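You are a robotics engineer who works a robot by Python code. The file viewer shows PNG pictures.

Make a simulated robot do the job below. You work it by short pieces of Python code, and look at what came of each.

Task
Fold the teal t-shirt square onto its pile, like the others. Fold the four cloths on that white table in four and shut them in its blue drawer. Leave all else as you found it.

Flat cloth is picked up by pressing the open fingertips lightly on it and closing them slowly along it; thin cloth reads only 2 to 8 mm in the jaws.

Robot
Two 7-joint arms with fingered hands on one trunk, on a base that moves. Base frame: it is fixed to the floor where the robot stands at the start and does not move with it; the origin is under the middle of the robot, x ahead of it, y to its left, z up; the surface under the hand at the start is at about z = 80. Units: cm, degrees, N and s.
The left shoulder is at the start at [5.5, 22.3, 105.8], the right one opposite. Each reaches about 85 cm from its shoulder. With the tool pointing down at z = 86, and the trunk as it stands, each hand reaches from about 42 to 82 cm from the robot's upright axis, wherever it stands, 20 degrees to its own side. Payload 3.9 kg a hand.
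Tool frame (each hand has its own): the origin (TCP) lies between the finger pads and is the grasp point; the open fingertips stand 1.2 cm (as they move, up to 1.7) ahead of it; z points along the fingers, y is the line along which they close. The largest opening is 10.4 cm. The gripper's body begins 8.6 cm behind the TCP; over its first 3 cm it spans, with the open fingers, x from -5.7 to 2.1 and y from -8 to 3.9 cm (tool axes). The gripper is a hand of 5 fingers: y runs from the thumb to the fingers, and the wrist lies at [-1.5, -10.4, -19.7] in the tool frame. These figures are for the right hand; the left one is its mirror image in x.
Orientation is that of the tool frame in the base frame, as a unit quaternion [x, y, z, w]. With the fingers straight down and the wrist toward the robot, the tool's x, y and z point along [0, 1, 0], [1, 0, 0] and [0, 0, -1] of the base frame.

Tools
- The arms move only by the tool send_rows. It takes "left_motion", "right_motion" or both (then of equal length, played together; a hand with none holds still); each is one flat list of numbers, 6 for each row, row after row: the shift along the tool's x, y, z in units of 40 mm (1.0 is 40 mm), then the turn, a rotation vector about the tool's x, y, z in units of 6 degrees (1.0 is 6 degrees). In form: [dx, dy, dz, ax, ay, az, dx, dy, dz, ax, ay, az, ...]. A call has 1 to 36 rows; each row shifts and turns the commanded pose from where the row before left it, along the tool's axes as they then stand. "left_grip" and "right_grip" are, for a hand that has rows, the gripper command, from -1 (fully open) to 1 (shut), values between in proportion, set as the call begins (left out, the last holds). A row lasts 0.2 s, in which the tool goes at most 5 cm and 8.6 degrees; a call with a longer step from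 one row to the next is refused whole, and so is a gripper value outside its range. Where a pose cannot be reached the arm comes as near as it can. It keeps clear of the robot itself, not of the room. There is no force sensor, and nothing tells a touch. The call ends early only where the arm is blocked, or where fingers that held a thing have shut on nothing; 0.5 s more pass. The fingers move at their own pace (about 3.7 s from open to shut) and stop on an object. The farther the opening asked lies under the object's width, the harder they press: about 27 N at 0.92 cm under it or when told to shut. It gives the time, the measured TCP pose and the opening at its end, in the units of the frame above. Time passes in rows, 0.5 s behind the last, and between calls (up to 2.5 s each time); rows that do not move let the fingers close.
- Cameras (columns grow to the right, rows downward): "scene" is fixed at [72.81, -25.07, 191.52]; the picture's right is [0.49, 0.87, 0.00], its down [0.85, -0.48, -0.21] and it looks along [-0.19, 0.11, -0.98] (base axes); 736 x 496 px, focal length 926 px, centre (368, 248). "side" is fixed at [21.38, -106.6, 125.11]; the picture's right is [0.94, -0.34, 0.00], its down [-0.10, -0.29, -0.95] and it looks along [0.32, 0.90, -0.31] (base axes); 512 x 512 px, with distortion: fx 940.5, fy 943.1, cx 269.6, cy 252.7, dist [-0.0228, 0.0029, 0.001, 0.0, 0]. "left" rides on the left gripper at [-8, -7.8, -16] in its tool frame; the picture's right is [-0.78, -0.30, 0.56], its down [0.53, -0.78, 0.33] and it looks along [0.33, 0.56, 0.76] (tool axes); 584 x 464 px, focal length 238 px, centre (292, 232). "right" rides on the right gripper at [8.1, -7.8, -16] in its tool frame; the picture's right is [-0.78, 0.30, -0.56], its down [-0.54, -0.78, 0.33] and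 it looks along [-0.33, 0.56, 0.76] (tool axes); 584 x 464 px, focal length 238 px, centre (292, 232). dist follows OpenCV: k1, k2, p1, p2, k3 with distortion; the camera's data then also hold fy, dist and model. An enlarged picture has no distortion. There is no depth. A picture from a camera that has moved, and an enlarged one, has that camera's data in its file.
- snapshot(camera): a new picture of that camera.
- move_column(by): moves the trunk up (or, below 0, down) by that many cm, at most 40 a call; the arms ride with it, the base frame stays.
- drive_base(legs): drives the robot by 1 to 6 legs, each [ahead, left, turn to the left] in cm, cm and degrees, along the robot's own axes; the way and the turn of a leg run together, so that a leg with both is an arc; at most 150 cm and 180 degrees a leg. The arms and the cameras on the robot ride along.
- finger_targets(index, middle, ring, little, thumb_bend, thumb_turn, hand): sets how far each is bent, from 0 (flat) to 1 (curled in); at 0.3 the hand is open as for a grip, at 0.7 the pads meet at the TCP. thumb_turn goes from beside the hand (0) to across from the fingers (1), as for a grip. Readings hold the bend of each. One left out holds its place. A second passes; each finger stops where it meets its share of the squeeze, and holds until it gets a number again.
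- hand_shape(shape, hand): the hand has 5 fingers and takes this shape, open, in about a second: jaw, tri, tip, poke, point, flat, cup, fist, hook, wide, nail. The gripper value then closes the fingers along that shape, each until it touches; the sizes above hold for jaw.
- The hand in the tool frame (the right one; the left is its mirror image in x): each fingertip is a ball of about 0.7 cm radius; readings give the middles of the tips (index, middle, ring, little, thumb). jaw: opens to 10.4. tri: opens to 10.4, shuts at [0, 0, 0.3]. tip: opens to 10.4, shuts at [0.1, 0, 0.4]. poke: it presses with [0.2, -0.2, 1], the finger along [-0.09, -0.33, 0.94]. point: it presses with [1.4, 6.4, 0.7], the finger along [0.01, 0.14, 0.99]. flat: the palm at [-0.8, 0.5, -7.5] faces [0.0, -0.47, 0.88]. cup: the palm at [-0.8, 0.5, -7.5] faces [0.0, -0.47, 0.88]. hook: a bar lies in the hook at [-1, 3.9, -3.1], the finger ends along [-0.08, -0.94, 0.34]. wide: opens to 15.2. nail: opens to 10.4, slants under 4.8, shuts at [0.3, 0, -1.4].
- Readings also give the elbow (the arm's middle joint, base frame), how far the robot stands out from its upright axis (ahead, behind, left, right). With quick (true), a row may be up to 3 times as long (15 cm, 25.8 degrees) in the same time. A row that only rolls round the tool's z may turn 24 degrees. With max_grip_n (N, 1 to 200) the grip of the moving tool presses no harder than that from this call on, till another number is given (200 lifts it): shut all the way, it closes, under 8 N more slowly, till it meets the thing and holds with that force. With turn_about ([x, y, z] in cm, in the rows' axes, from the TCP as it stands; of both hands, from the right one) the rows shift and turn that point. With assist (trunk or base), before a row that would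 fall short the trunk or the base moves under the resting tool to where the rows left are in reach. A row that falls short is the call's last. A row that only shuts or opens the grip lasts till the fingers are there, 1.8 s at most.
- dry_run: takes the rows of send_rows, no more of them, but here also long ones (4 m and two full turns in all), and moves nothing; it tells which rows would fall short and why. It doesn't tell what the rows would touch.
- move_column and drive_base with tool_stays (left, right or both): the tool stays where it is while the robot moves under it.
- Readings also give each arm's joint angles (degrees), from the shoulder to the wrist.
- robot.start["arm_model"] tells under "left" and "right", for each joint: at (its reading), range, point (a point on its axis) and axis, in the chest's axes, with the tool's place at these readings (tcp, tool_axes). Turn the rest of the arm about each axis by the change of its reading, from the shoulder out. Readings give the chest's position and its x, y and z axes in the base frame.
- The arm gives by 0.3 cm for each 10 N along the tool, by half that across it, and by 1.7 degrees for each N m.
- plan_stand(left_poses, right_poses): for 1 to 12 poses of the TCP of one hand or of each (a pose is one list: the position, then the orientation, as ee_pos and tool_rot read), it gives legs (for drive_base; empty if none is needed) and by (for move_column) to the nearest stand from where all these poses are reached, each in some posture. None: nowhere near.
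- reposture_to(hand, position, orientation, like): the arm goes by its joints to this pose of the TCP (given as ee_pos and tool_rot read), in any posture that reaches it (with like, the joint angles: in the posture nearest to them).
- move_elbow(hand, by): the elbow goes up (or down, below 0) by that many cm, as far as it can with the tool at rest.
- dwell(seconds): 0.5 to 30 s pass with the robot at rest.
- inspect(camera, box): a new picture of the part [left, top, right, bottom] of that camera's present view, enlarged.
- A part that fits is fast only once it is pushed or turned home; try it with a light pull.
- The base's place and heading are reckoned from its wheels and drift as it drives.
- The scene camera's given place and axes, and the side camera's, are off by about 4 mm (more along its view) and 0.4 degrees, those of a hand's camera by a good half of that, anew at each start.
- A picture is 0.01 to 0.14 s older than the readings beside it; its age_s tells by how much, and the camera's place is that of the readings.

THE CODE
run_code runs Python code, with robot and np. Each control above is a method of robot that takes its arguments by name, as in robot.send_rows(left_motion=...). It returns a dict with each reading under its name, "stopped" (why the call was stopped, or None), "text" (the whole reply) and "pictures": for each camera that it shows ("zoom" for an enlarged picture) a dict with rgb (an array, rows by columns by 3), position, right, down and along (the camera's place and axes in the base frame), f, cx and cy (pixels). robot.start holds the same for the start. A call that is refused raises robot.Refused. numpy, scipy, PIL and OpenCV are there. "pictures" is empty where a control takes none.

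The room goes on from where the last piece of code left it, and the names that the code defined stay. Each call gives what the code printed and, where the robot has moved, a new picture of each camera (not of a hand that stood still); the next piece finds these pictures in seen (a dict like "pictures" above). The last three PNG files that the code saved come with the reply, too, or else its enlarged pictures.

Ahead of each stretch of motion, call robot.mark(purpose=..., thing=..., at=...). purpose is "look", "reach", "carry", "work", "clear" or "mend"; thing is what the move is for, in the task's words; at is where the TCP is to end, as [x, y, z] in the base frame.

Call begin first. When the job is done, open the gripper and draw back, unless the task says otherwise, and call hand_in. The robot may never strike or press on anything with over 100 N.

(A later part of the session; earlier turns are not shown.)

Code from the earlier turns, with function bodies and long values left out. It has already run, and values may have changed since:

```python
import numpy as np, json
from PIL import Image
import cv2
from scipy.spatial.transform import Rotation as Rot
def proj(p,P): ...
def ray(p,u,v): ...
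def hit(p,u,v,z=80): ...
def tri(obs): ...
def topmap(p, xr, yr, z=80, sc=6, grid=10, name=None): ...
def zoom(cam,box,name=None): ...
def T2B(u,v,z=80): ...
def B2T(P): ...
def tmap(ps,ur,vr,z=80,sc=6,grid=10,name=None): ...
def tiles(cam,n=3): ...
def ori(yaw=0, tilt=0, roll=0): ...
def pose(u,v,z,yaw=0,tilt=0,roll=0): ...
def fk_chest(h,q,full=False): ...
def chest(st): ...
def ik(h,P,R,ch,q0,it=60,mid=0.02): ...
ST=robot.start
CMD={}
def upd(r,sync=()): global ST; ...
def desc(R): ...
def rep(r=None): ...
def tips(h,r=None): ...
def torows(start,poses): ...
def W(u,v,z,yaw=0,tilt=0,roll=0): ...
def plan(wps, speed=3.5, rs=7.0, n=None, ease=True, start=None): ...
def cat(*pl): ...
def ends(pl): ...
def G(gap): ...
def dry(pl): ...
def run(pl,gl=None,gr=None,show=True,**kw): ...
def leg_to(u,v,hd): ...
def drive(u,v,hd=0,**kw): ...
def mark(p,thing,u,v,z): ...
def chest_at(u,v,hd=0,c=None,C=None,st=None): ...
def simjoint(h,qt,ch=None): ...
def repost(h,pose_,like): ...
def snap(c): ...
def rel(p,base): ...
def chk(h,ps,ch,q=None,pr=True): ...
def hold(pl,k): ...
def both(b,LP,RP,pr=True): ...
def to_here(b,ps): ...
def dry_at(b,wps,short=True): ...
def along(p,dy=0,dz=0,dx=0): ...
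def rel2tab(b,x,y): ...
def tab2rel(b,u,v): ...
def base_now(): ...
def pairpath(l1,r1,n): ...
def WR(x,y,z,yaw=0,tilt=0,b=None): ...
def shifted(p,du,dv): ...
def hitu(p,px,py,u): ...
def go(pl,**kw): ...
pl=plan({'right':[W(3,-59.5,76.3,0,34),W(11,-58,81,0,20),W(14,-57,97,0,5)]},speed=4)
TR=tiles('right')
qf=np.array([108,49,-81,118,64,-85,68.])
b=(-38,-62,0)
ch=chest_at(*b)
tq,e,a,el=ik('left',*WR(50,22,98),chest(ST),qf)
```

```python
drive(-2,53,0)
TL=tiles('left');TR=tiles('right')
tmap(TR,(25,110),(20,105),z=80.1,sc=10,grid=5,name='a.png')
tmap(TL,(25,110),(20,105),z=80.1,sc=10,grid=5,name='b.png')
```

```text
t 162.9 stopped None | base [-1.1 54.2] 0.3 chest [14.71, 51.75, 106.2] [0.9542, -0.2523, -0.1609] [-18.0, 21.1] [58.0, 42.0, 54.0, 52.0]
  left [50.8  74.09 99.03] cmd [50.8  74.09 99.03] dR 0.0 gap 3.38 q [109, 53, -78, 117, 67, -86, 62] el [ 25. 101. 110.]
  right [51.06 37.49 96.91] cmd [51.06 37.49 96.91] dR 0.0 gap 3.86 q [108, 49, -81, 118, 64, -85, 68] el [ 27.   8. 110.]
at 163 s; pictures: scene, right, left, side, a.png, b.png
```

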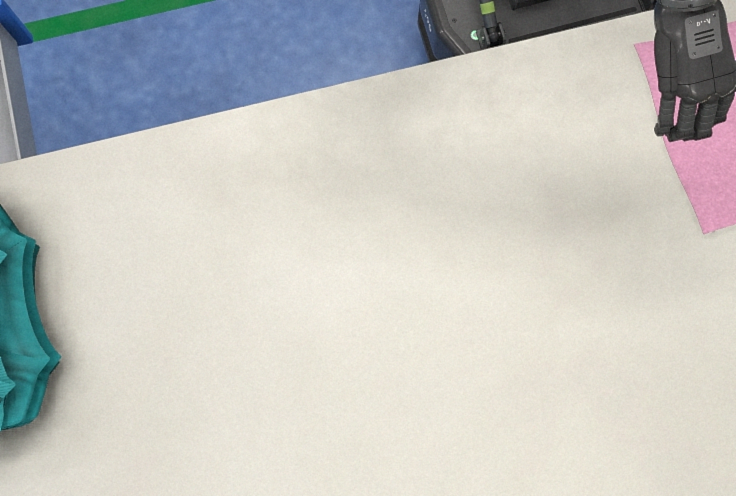

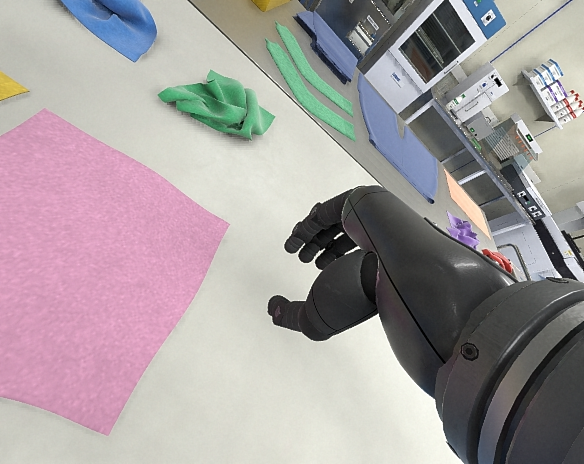

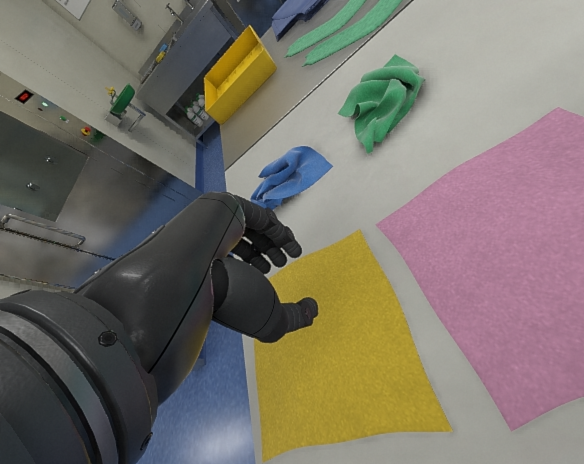

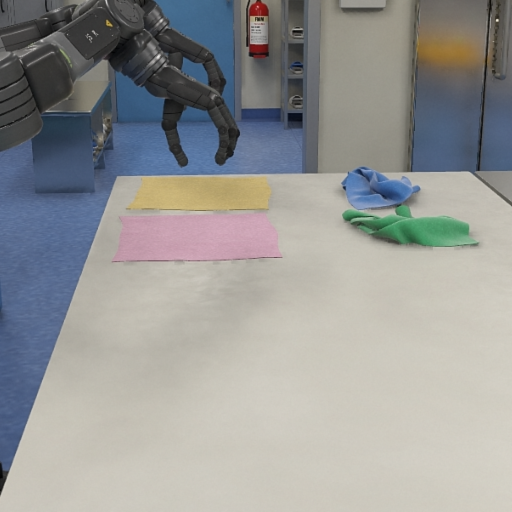

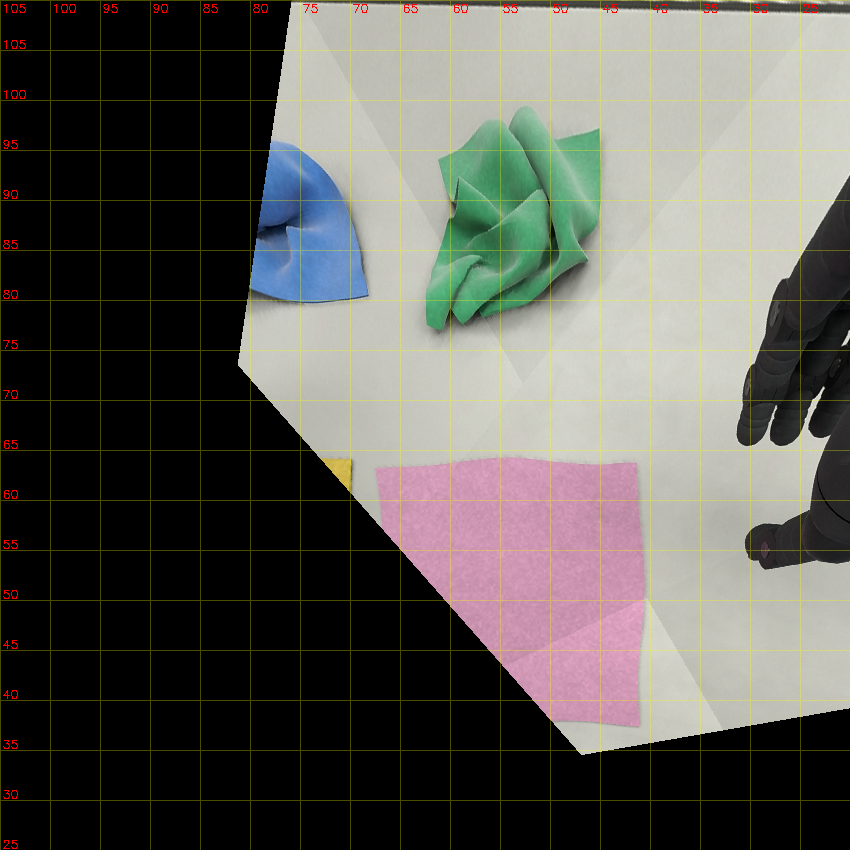

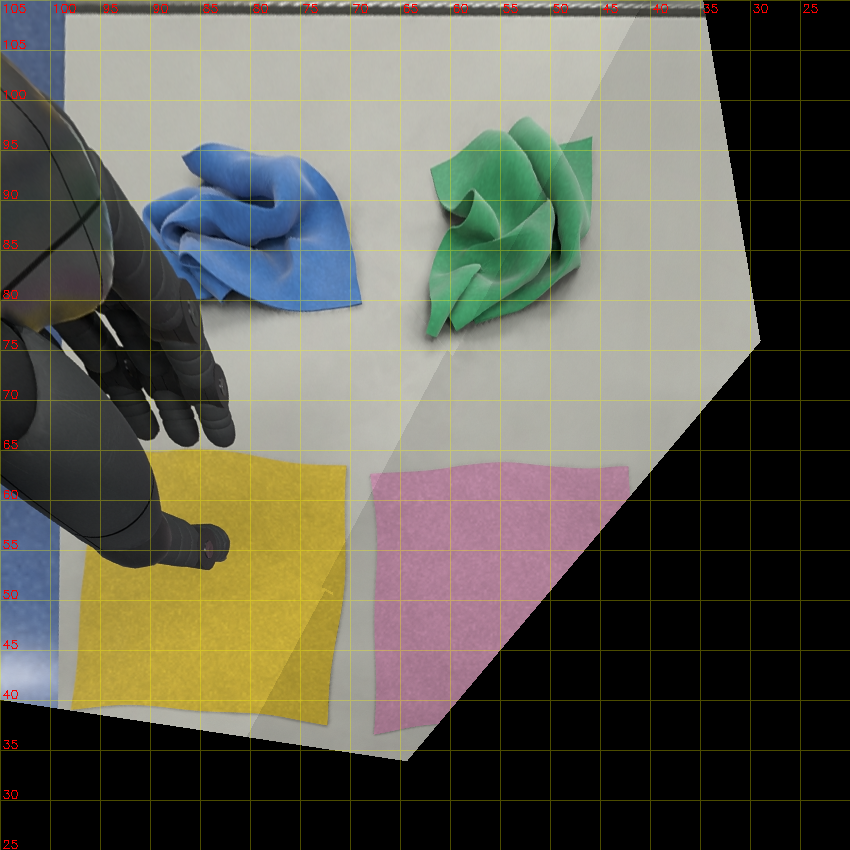

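```python
pl=plan({'left':[W(50,66.5,90,-4,0,-2),W(49.9,65.3,84.5,-5,0,-3)],'right':[W(50.5,42.5,89,4,0,2),W(50.4,43.5,84.5,5,0,3)]},speed=3.5)
go(pl,gl=4.0,gr=4.0)
Ll=snap('left');Rr=snap('right')
tmap([Rr],(30,70),(35,75),z=80.1,sc=16,grid=5,name='a.png')
tmap([Ll],(30,70),(35,75),z=80.1,sc=16,grid=5,name='b.png')
```

```text
t 165.6 stopped None | base [-1.1 54.2] 0.3 chest [14.73, 51.8, 106.3] [0.9543, -0.2523, -0.16] [-18.0, 21.1] [58.0, 42.0, 50.0, 49.0]
  left [49.91 65.39 84.5 ] cmd [49.9 65.3 84.5] dR 0.2 gap 3.88 q [94, 43, -87, 118, 52, -77, 74] el [ 29.  97. 104.]
  right [50.39 43.56 84.6 ] cmd [50.4 43.5 84.5] dR 0.0 gap 4.0 q [95, 42, -88, 117, 52, -77, 75] el [ 30.  11. 104.]
at 166 s; pictures: scene, right, left, side, a.png, b.png
```

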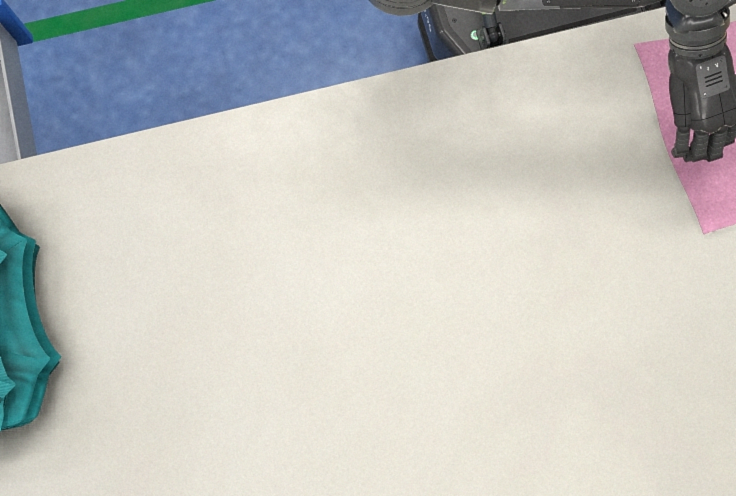

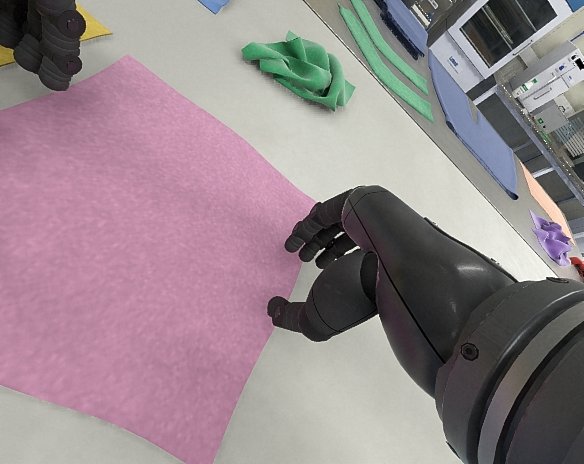

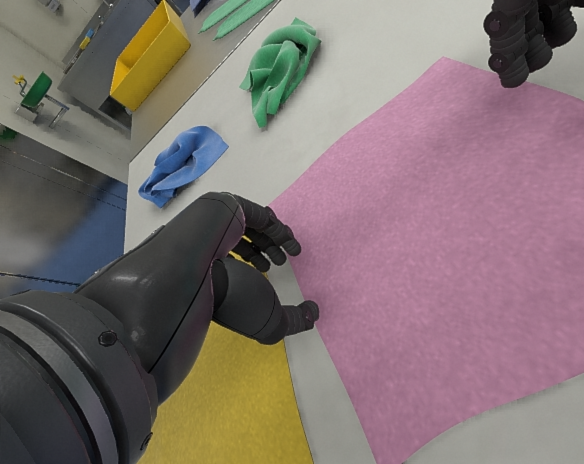

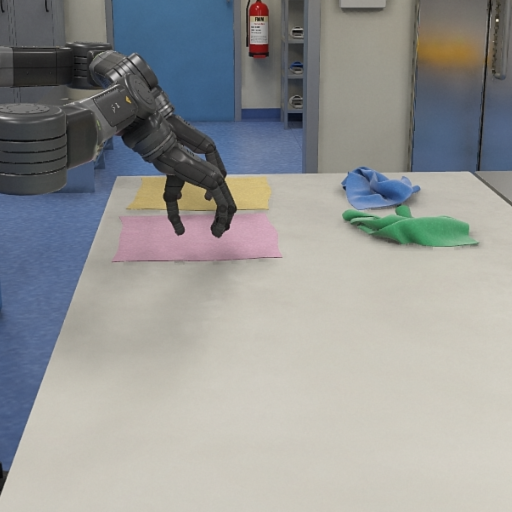

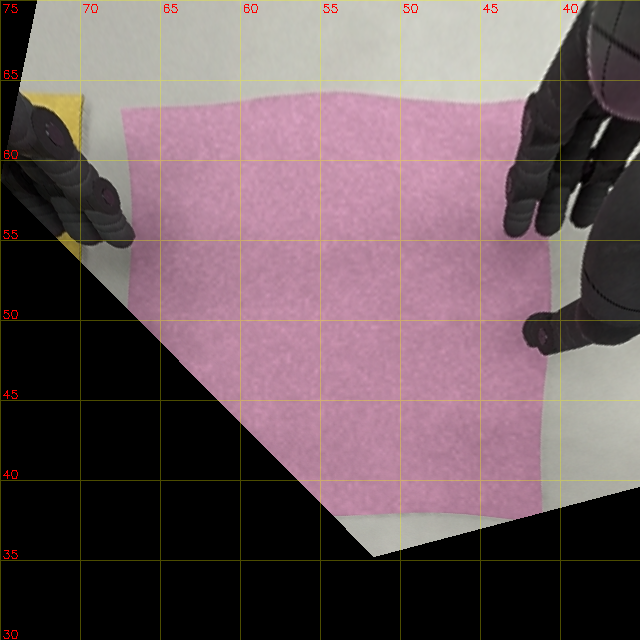

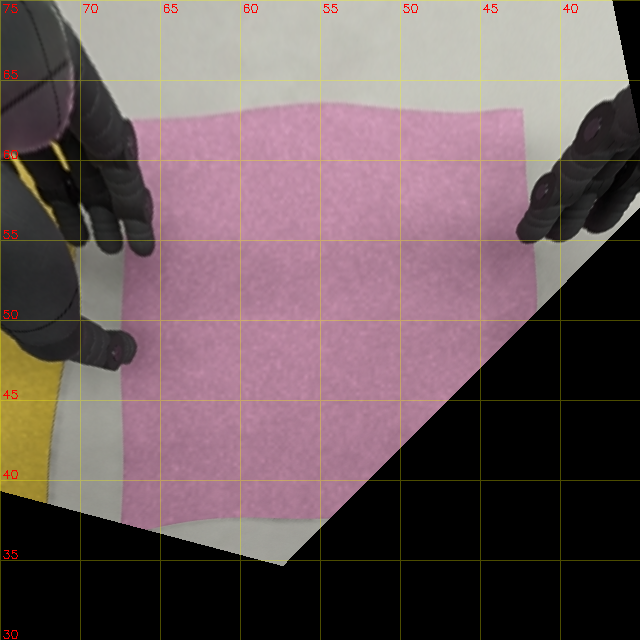

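```python
def overlay(cam,box,name):
    z=zoom(cam,box); im=z['rgb'].copy()
    for h in('left','right'):
        P=np.array([T2B(*t) for t in tips(h)]);uv,d=proj(z,P)
        for (a,b_),dd in zip(uv,d):
            if dd>1: cv2.circle(im,(int(a),int(b_)),int(z['f']*0.7/dd),(255,255,0),1)
    Image.fromarray(im).save(name);return z
z1=overlay('right',[250,210,390,340],'z1.png');z2=overlay('left',[200,210,340,340],'z2.png')
z3=overlay('right',[0,0,140,110],'t1.png');z4=overlay('left',[444,0,584,110],'t2.png')
Image.fromarray(np.hstack([np.array(Image.open('t1.png')),np.array(Image.open('t2.png'))])).save('z3.png')
import os;os.remove('t1.png');os.remove('t2.png')
```

```text
at 166 s; pictures: z1.png, z2.png, z3.png
```

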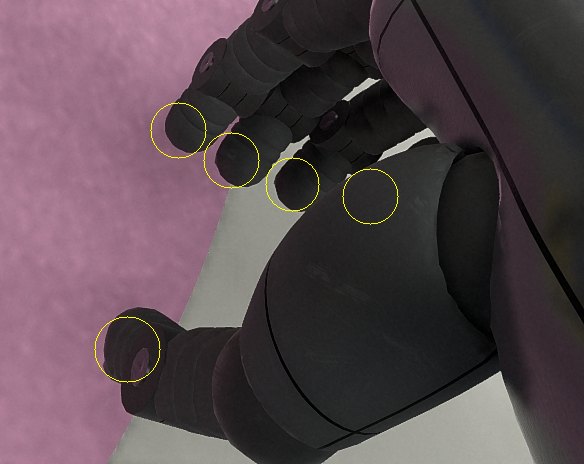

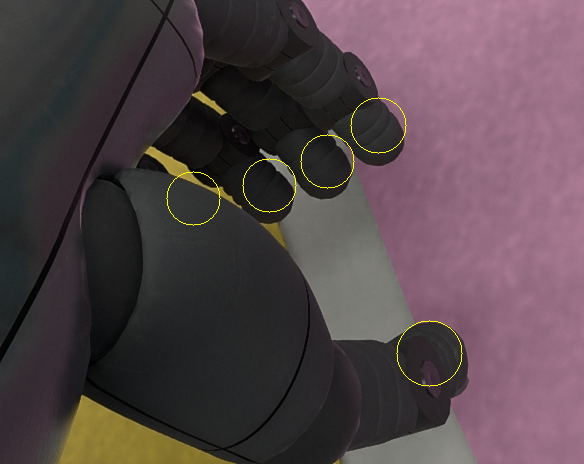

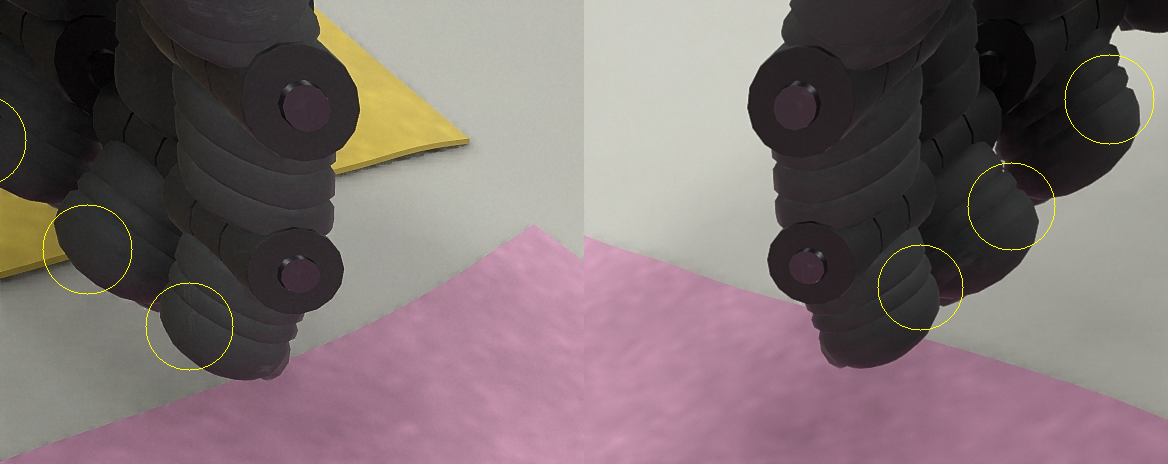

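```python
COR={'left':(0.0,-0.34),'right':(-0.16,0.08)}
def fix(p,cam):
    if cam not in COR: return p
    # camera axes of the full view are the same for enlarged views only if the crop does not turn; use the tool's axes instead
    R=Rot.from_quat(ST[cam+'_tool_rot'])
    rt,dn={'left':([-0.78,-0.30,0.56],[0.53,-0.78,0.33]),'right':([-0.78,0.30,-0.56],[-0.54,-0.78,0.33])}[cam]
    q=dict(p);q['position']=p['position']+COR[cam][0]*R.apply(rt)+COR[cam][1]*R.apply(dn);return q
def snap(c): return fix(robot.snapshot(camera=c)['pictures'][c],c)
def zoom(cam,box,name=None):
    p=fix(robot.inspect(camera=cam,box=list(box))['pictures']['zoom'],cam)
    if name: Image.fromarray(p['rgb']).save(name)
    return p
def hsvmask(im,col):
    h=cv2.cvtColor(im,cv2.COLOR_RGB2HSV).astype(int);H,S_,Vv=h[...,0],h[...,1],h[...,2]
    rng={'pink':(150,176,45),'yellow':(17,32,80),'green':(58,84,70),'blue':(100,116,90)}[col]
    return (H>=rng[0])&(H<=rng[1])&(S_>rng[2])&(Vv>60)
def outline(ur,vr,col,z=80.15,sc=16,name='a.png',cams=('right','left')):
    ims=[tmap([snap(c)],ur,vr,z=z,sc=sc,grid=0) for c in cams];ms=[hsvmask(i,col) for i in ims]
    out=np.where((ms[0]|(ims[1].sum(2)==0)|((~ms[1])&(ims[0].sum(2)>ims[1].sum(2))))[...,None],ims[0],ims[1]).copy()
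    for m,c in zip(ms,[(255,0,0),(0,0,255)]):
        cs,_=cv2.findContours(cv2.morphologyEx(m.astype('u1'),cv2.MORPH_OPEN,np.ones((3,3))),cv2.RETR_EXTERNAL,cv2.CHAIN_APPROX_NONE);cv2.drawContours(out,[max(cs,key=len)] if cs else [],-1,c,1)
    for x in range(int(np.ceil(ur[0]/5))*5,int(ur[1])+1,5):
        r=int((ur[1]-x)*sc);out[min(r,len(out)-1),::3]=(0,0,0);cv2.putText(out,str(x),(2,r-2),0,.4,(255,0,0),1)
    for y in range(int(np.ceil(vr[0]/5))*5,int(vr[1])+1,5):
        c=int((vr[1]-y)*sc);out[::3,min(c,out.shape[1]-1)]=(0,0,0);cv2.putText(out,str(y),(c+2,12),0,.4,(255,0,0),1)
    Image.fromarray(out).save(name)
    def span_u(v):
        c=int((vr[1]-v)*sc);return [(round(ur[1]-np.where(m[:,c])[0].max()/sc,2),round(ur[1]-np.where(m[:,c])[0].min()/sc,2)) if m[:,c].any() else None for m in ms]
    def span_v(u):
        r=int((ur[1]-u)*sc);return [(round(vr[1]-np.where(m[r])[0].max()/sc,2),round(vr[1]-np.where(m[r])[0].min()/sc,2)) if m[r].any() else None for m in ms]
    return span_u,span_v
su,sv=outline((30,70),(35,75),'pink')
for v in (44,48,54,60,65): print(v,su(v))
for u in (44,50): print(u,sv(u))
```

```text
44 [(np.float64(37.62), np.float64(63.25)), (np.float64(48.12), np.float64(63.38))]
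48 [(np.float64(37.94), np.float64(63.31)), (np.float64(44.06), np.float64(63.31))]
54 [(np.float64(37.75), np.float64(63.88)), (np.float64(38.06), np.float64(63.81))]
60 [(np.float64(43.5), np.float64(63.31)), (np.float64(37.94), np.float64(63.25))]
65 [(np.float64(48.56), np.float64(62.94)), (np.float64(37.38), np.float64(62.81))]
44 [(np.float64(41.38), np.float64(60.5)), (np.float64(48.06), np.float64(67.12))]
50 [(np.float64(42.06), np.float64(66.44)), (np.float64(42.12), np.float64(67.25))]
at 166 s; pictures: a.png
```

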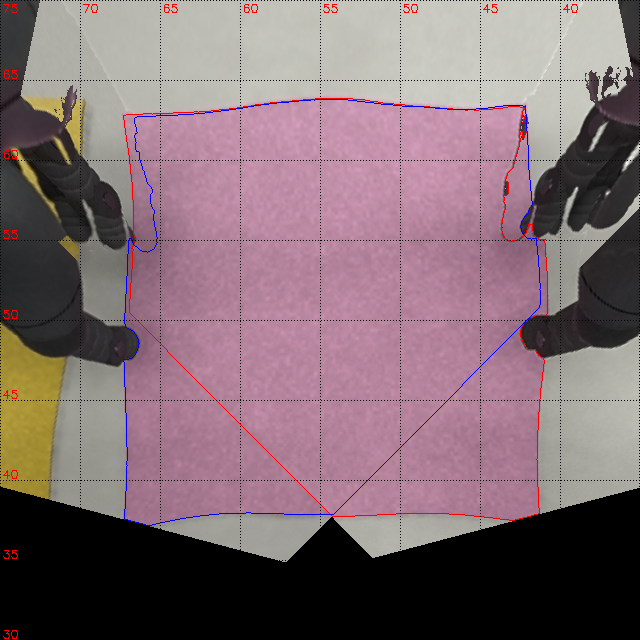

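```python
gl_=W(50.15,64.8,80.85,-5,0,-3);gr_=W(50.5,43.4,80.85,5,0,3)
go(plan({'left':[gl_],'right':[gr_]},n=4))
print(tips('left'),tips('right'))
run(hold({'left':[along(gl_,dz=0.05)],'right':[along(gr_,dz=0.05)]},6),gl=0,gr=0)
mark('work','pink cloth',58,54,82.3)
go(plan({'left':[W(49.9,64.8,85,-5,0,-3)],'right':[W(50.1,43.4,85,5,0,3)]},speed=1.5))
```

```text
t 166.9 stopped None | base [-1.1 54.2] 0.3 chest [14.58, 51.85, 106.33] [0.9546, -0.2523, -0.1582] [-18.0, 21.1] [58.0, 42.0, 49.0, 49.0]
  left [50.2  64.86 81.2 ] cmd [50.15 64.8  80.85] dR 0.2 gap 3.95 q [90, 42, -88, 116, 47, -74, 75] el [ 30.  97. 102.]
  right [50.51 43.47 81.24] cmd [50.5  43.4  80.85] dR 0.4 gap 4.07 q [91, 42, -89, 116, 47, -74, 76] el [ 30.  11. 102.]
[[52.86 64.02 80.82]
 [52.99 65.82 80.84]
 [53.18 67.28 81.11]
 [53.48 68.83 82.19]
 [47.38 65.17 80.94]] [[53.09 44.29 80.87]
 [53.27 42.62 80.86]
 [53.6  41.   81.15]
 [53.87 39.49 82.35]
 [47.82 43.22 80.93]]
t 170.5 stopped None | base [-1.1 54.2] 0.3 chest [14.55, 51.84, 106.31] [0.9546, -0.2524, -0.1582] [-18.0, 21.1] [56.0, 42.0, 49.0, 49.0]
  left [50.24 64.77 81.27] cmd [50.15 64.8  80.9 ] dR 0.4 gap 0.0 q [90, 42, -88, 116, 47, -74, 75] el [ 30.  97. 102.]
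  right [50.47 43.54 81.44] cmd [50.5 43.4 80.9] dR 0.3 gap 0.0 q [91, 42, -89, 116, 48, -74, 76] el [ 30.  11. 102.]
t 171.8 stopped None | base [-1.1 54.2] 0.3 chest [14.77, 51.79, 106.22] [0.9541, -0.2523, -0.1611] [-18.0, 21.1] [56.0, 42.0, 49.0, 49.0]
  left [49.94 64.89 85.02] cmd [49.9 64.8 85. ] dR 0.1 gap 0.0 q [95, 42, -86, 118, 53, -77, 74] el [ 30.  97. 104.]
  right [50.07 43.48 85.12] cmd [50.1 43.4 85. ] dR 0.2 gap 0.0 q [96, 42, -88, 118, 53, -77, 75] el [ 30.  11. 104.]
at 172 s; pictures: scene, right, left, side
```

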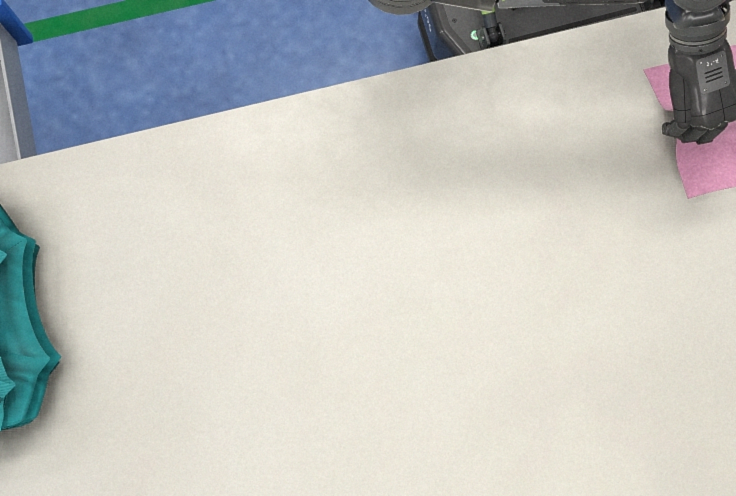

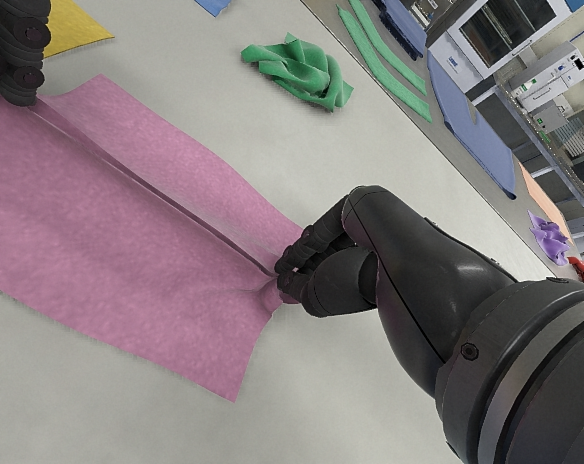

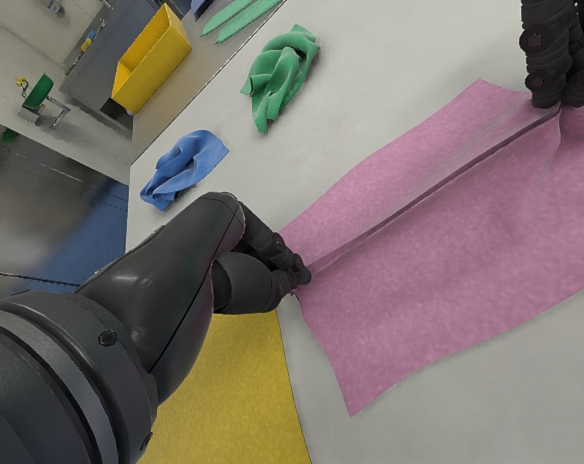

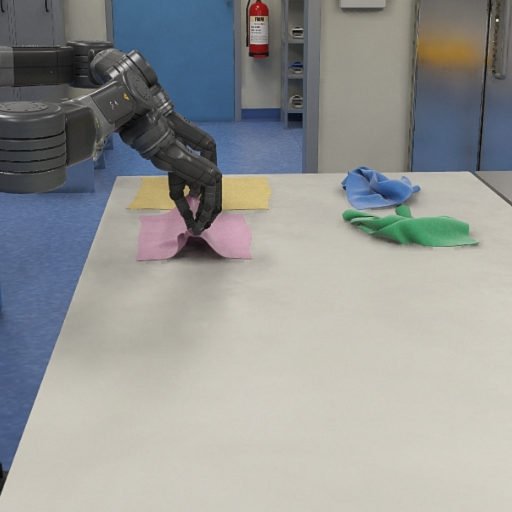

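```python
go(plan({'left':[W(45.5,64.8,94.5,-5,0,-3)],'right':[W(45.5,43.4,94.5,5,0,3)]},speed=2.2))
za=zoom('side',[100,130,260,290],'z1.png')
zb=zoom('right',[0,60,380,360],'z2.png')
```

```text
t 173.7 stopped None | base [-1.1 54.2] 0.3 chest [14.75, 51.79, 106.18] [0.9541, -0.2523, -0.1614] [-18.0, 21.1] [51.0, 42.0, 50.0, 50.0]
  left [45.5  64.86 94.46] cmd [45.5 64.8 94.5] dR 0.2 gap 0.0 q [105, 43, -79, 124, 67, -88, 76] el [ 29.  97. 109.]
  right [45.43 43.4  94.59] cmd [45.5 43.4 94.5] dR 0.2 gap 0.0 q [106, 43, -80, 125, 67, -88, 77] el [ 30.  11. 109.]
at 174 s; pictures: scene, right, left, side, z1.png, z2.png
```

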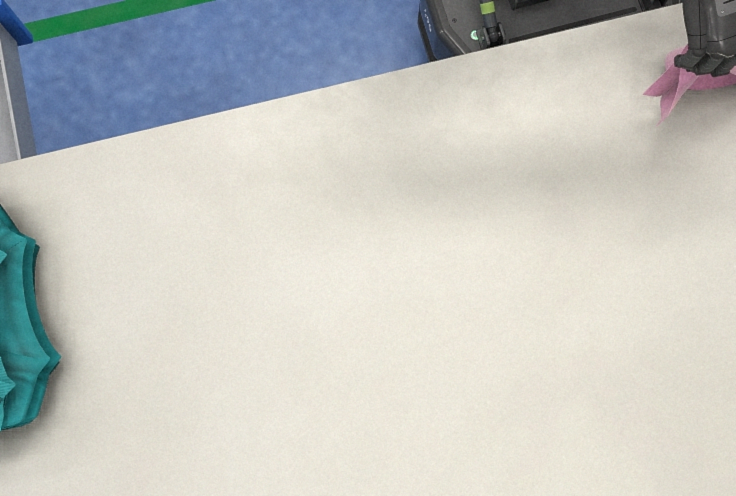

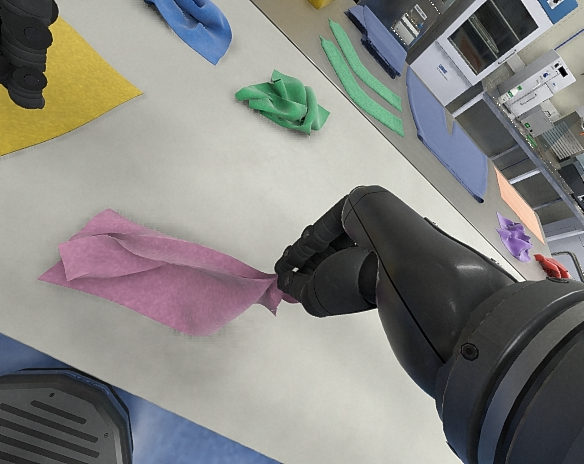

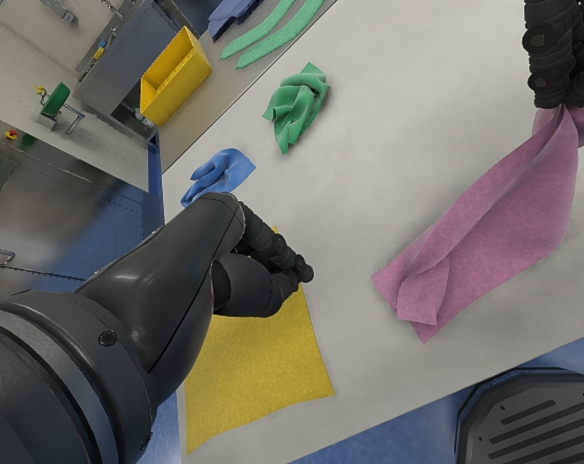

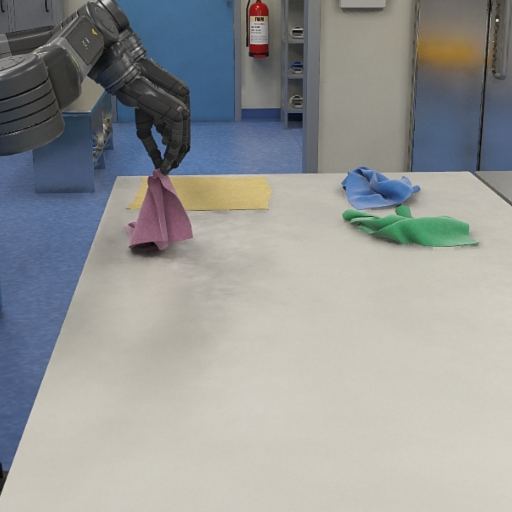

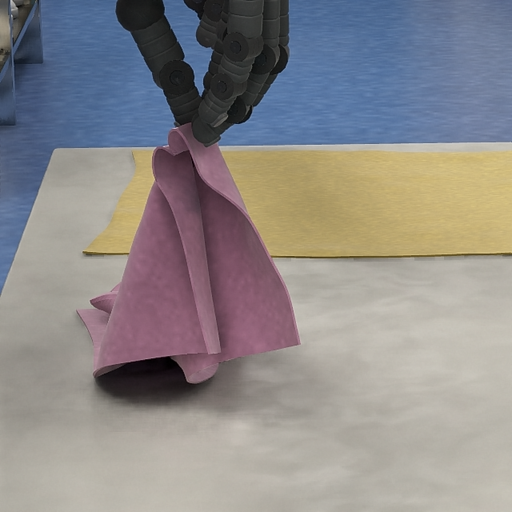

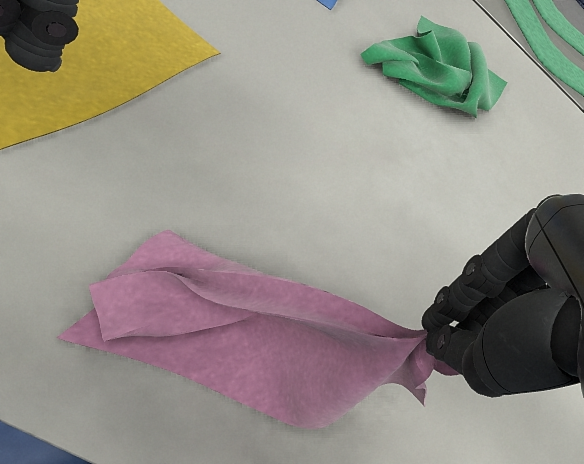

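```python
za=zoom('side',[130,140,215,225],'z1.png')
zb=zoom('right',[235,235,335,330],'z2.png')
zc=zoom('left',[490,60,584,170],'z3.png')
print(ST['right_fingertips'],ST['left_fingertips'],ST['right_bend'],ST['left_bend'])
```

```text
[[0.68, 0.28, 0.38], [-1.08, 0.12, 0.35], [-2.75, -0.01, 0.04], [-4.17, 0.17, -1.24], [0.07, -0.59, 0.21]] [[-0.59, -0.21, 0.23], [0.95, 0.56, 0.47], [2.67, -0.15, 0.09], [4.19, 0.1, -1.19], [0.15, 0.58, 0.08]] [0.7, 0.72, 0.72, 0.72, 0.71, 1.0] [0.72, 0.7, 0.72, 0.72, 0.7, 1.0]
at 175 s; pictures: z1.png, z2.png, z3.png
```

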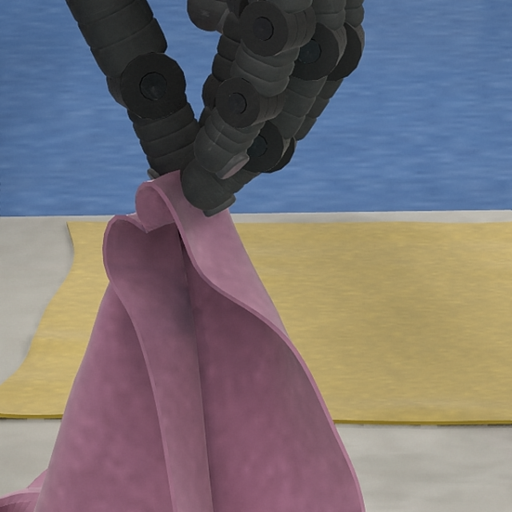

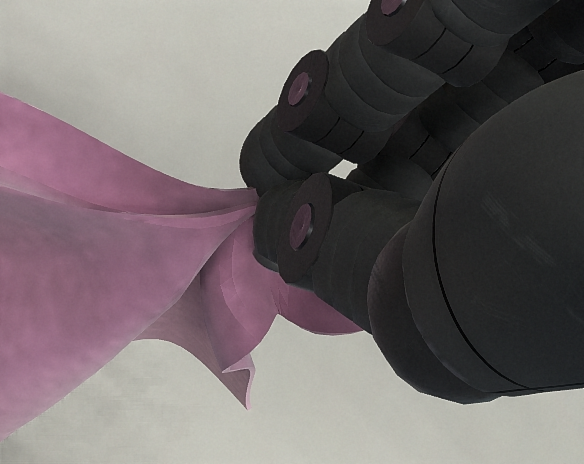

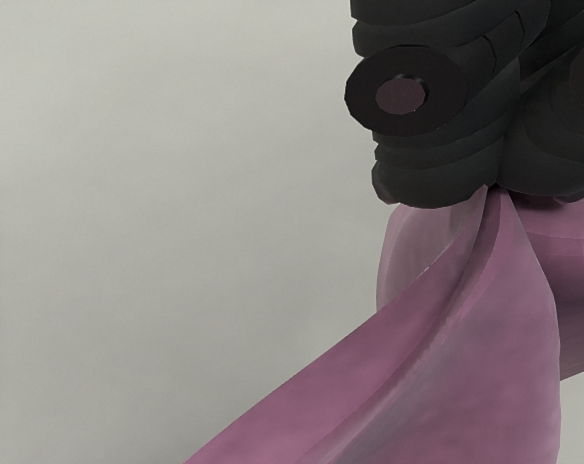

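```python
mark('mend','pink cloth',50,41,81.2)
pl=plan({'left':[W(44,68,96,-5,0,-3),W(44,68,96,-5,0,-3)],'right':[W(48.5,41.5,88,3,0,2),W(50,39.5,81.15,0,0,0)]},speed=2.0)
del pl['left']
go(pl,show=False)
run(hold({'right':[CMD['right']]},8),gr=9.5,show=False)
go(plan({'left':[W(45,68,97,-5,0,-3),W(45,69,97,-5,0,-3)],'right':[W(50,39.3,85,0),W(48,37,95,0)]},speed=3.5),gl=3.0,gr=3.0)
su,sv=outline((30,70),(30,75),'pink')
```

```text
t 181.8 stopped None | base [-1.1 54.2] 0.3 chest [14.76, 51.78, 106.13] [0.954, -0.2522, -0.1621] [-18.0, 21.1] [55.0, 42.0, 53.0, 53.0]
  left [45.02 69.06 96.96] cmd [45. 69. 97.] dR 0.1 gap 3.13 q [107, 51, -76, 125, 72, -88, 69] el [ 26. 101. 109.]
  right [47.99 37.01 95.05] cmd [48. 37. 95.] dR 0.3 gap 2.84 q [107, 50, -80, 122, 68, -88, 70] el [ 27.   8. 109.]
at 182 s; pictures: scene, right, left, side, a.png
```

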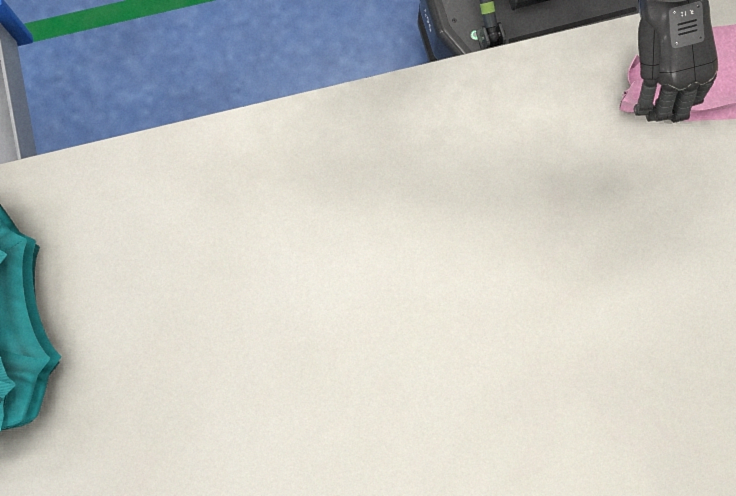

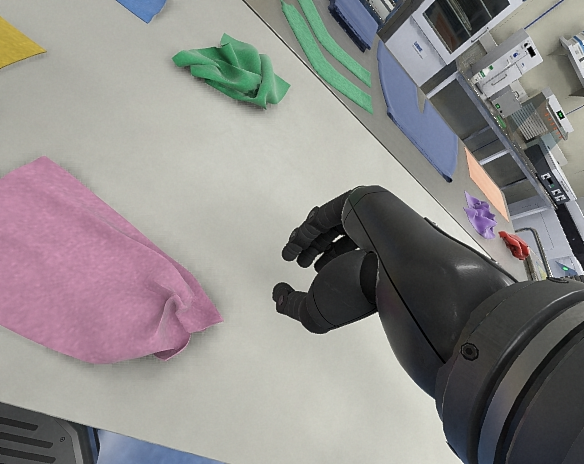

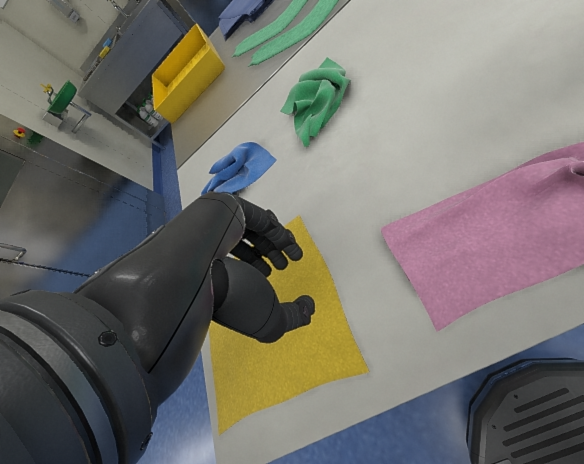

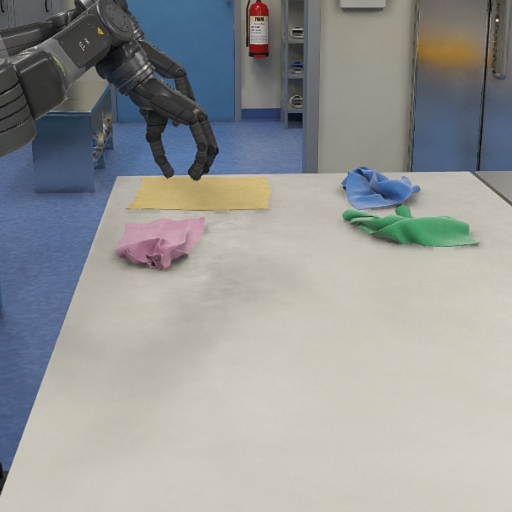

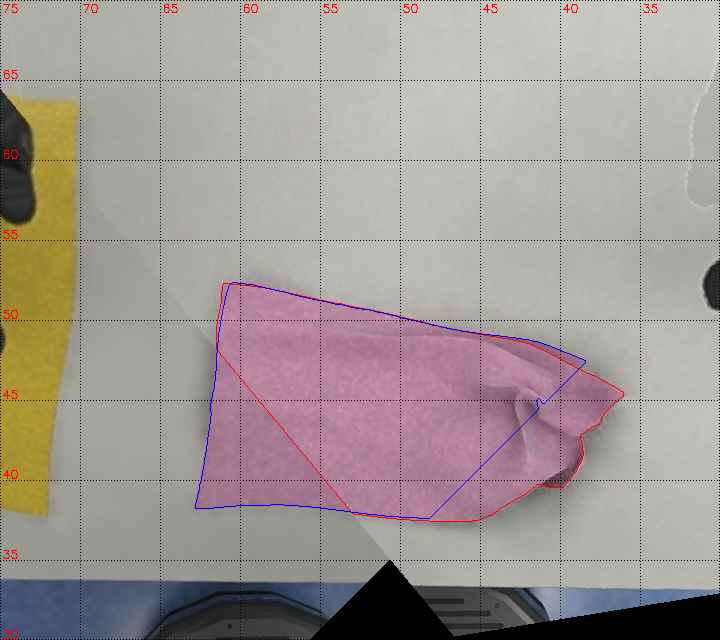

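```python
za=zoom('side',[105,200,215,280],'z1.png')
zb=zoom('right',[70,240,250,380],'z2.png')
zc=zoom('scene',[600,20,736,140],'z3.png')
```

```text
at 182 s; pictures: z1.png, z2.png, z3.png
```

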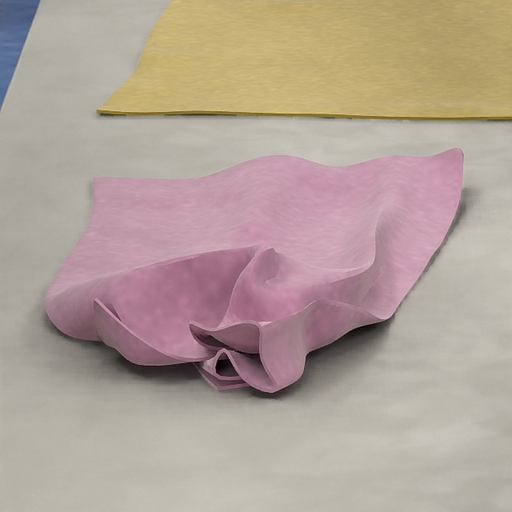

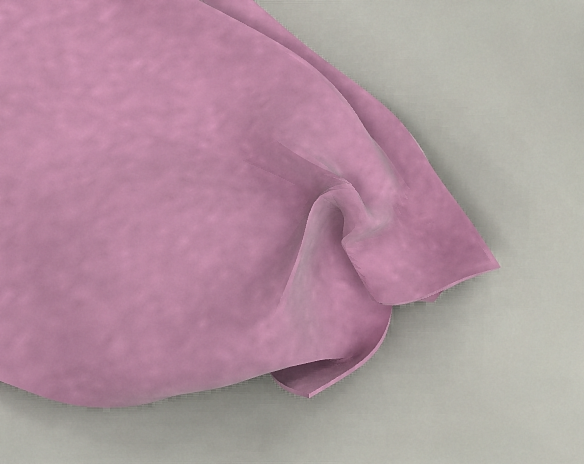

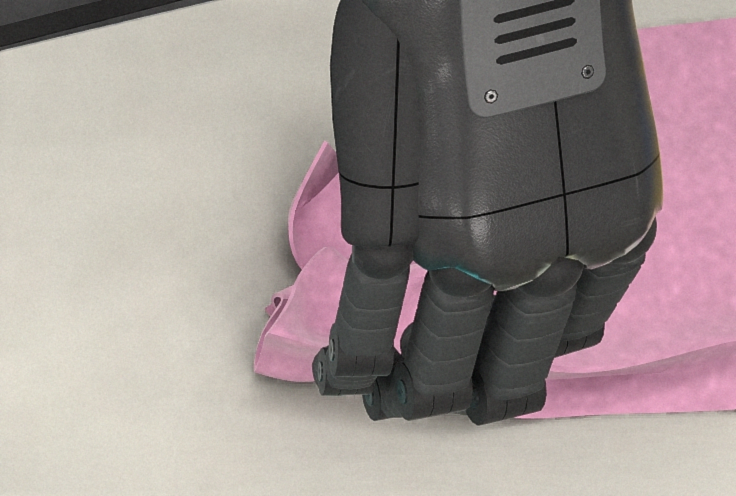

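```python
X,e=tri([(za,96,299),(zc,326,141)]);print(B2T(X).round(1),e)
print(B2T(hit(zb,309,397,X[2])).round(1))
X2,e=tri([(za,190,325),(zc,255,373)]);print(B2T(X2).round(1),e,B2T(hit(zb,499,266,X2[2])).round(1))
S=snap('scene');Sd=snap('side')
tmap([zb],(33,55),(32,54),z=81.5,sc=30,grid=2,name='a.png')
```

```text
[37.4 40.4 81.6] [np.float64(0.04), np.float64(0.04)]
[39.5 40.  81.6]
[42.3 36.2 81.5] [np.float64(1.73), np.float64(1.73)] [45.2 36.2 81.5]
at 182 s; pictures: a.png
```

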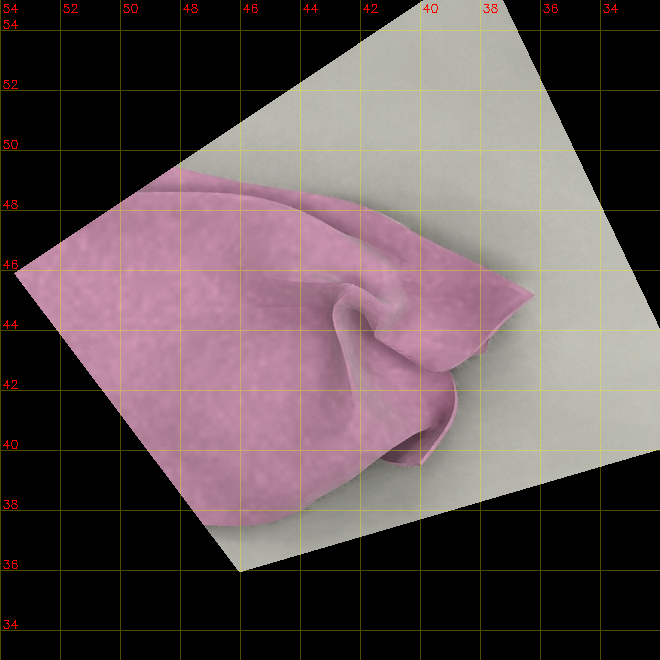

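```python
gl_=W(41.3,59.2,80.95,-50);gr_=W(40.3,40.5,81.5,10)
pl=plan({'left':[W(42,62,89,-35),along(gl_,dz=2.5)],'right':[W(42,39.5,89,6),along(gr_,dz=2.5)]},speed=3.5)
pl=cat(pl,plan({'left':[gl_],'right':[gr_]},n=3,ease=False,start=ends(pl)))
go(pl,gl=5.0,gr=3.2)
print(tips('left'),tips('right'))
za=zoom('right',[200,190,380,370],'z1.png');zb=zoom('left',[220,190,400,370],'z2.png')
```

```text
t 184.6 stopped None | base [-1.1 54.2] 0.3 chest [14.63, 51.8, 106.21] [0.9543, -0.2523, -0.1601] [-18.0, 21.1] [50.0, 42.0, 50.0, 53.0]
  left [41.37 59.17 81.24] cmd [41.3  59.2  80.95] dR 0.6 gap 4.92 q [88, 44, -87, 125, 60, -59, 36] el [ 29.  98. 101.]
  right [40.23 40.56 81.58] cmd [40.3 40.5 81.5] dR 0.1 gap 3.23 q [92, 52, -92, 138, 44, -80, 80] el [ 26.   7. 103.]
[[42.97 56.42 80.92]
 [44.31 57.43 80.96]
 [45.63 58.43 81.26]
 [46.88 59.34 82.46]
 [39.26 61.61 80.92]] [[42.37 41.53 81.22]
 [42.64 39.87 81.21]
 [43.07 38.25 81.61]
 [43.49 36.85 82.75]
 [37.87 40.15 81.3 ]]
at 185 s; pictures: scene, right, left, side, z1.png, z2.png
```

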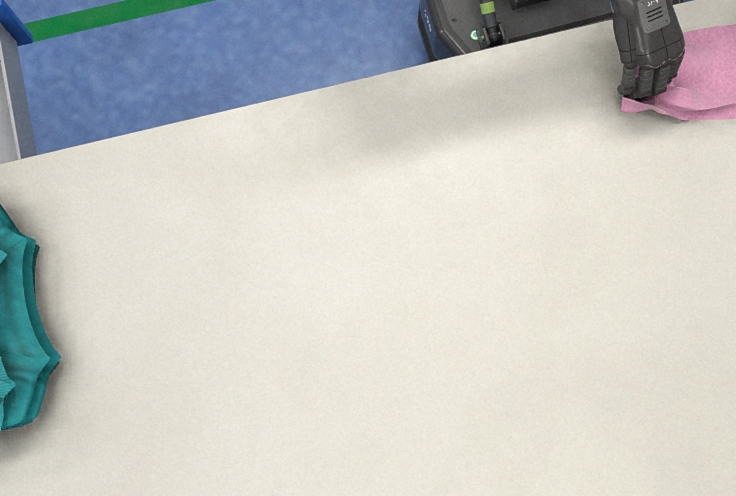

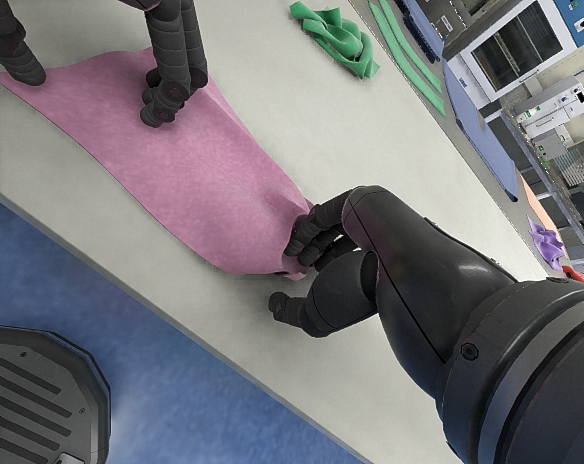

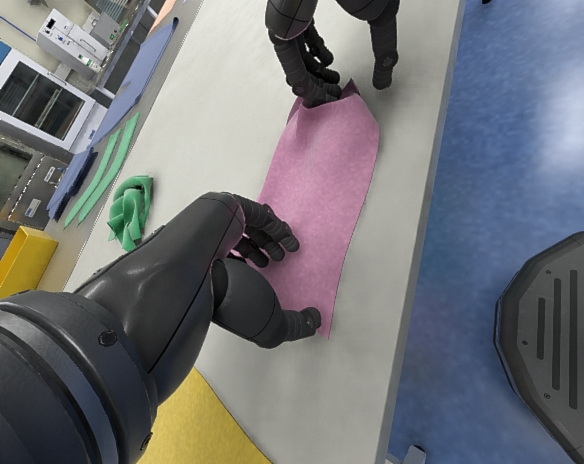

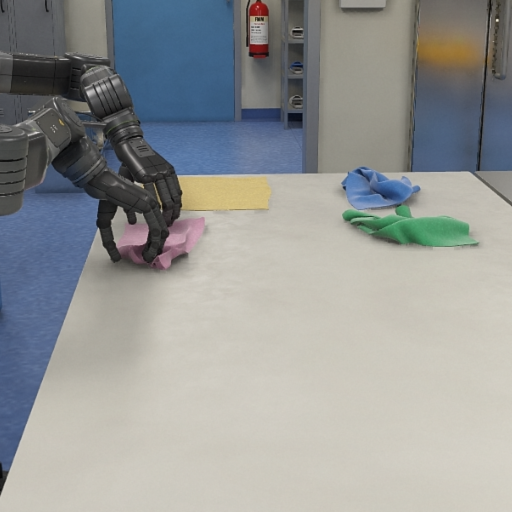

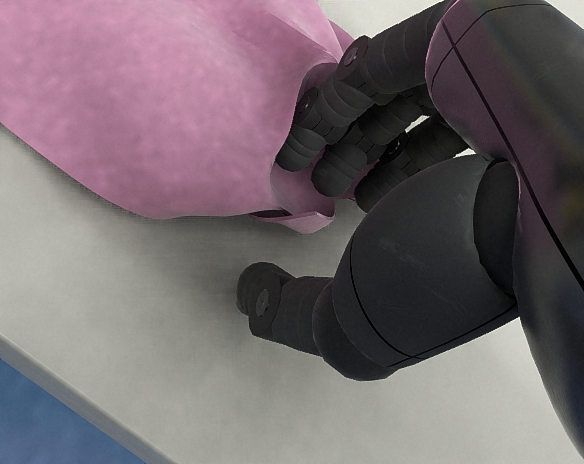

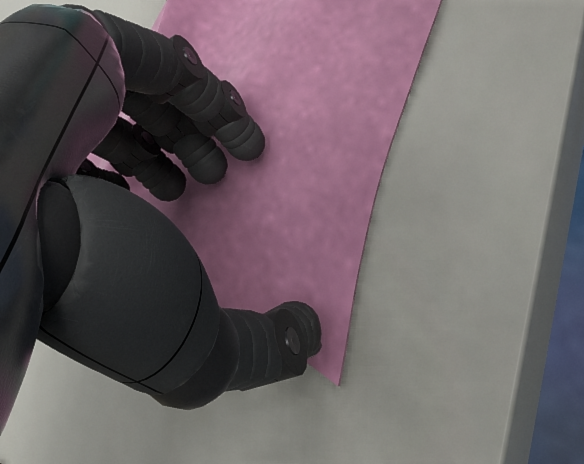

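```python
pl=hold(plan({'left':[along(gl_,dy=0.8,dz=0.05)],'right':[along(gr_,dy=0.9,dz=-0.1)]},n=8,ease=False),4)
run(pl,gl=0,gr=0,max_grip_n=8)
print(ST['left_fingertips'],ST['right_fingertips'])
za=zoom('right',[200,190,380,370],'z1.png');zb=zoom('left',[220,190,400,370],'z2.png');zc=zoom('side',[85,180,215,290],'z3.png')
```

```text
t 187.3 stopped None | base [-1.1 54.2] 0.3 chest [14.63, 51.79, 106.2] [0.9543, -0.2522, -0.1603] [-18.0, 21.1] [49.0, 42.0, 49.0, 53.0]
  left [41.9  58.54 81.3 ] cmd [41.81 58.59 81.  ] dR 0.3 gap 0.0 q [88, 43, -87, 124, 60, -59, 36] el [ 29.  97. 101.]
  right [41.16 40.64 81.59] cmd [41.19 40.66 81.4 ] dR 0.1 gap 0.0 q [92, 51, -92, 136, 45, -80, 79] el [ 27.   7. 103.]
[[-0.61, 0.36, 0.39], [1.21, 0.42, 0.38], [2.78, 0.03, 0.05], [4.31, 0.2, -1.23], [-0.04, -0.94, 0.26]] [[0.7, 0.54, 0.49], [-1.16, 0.23, 0.43], [-2.81, -0.16, 0.01], [-4.24, 0.16, -1.17], [-0.03, -0.79, 0.48]]
at 187 s; pictures: scene, right, left, side, z1.png, z2.png, z3.png
```

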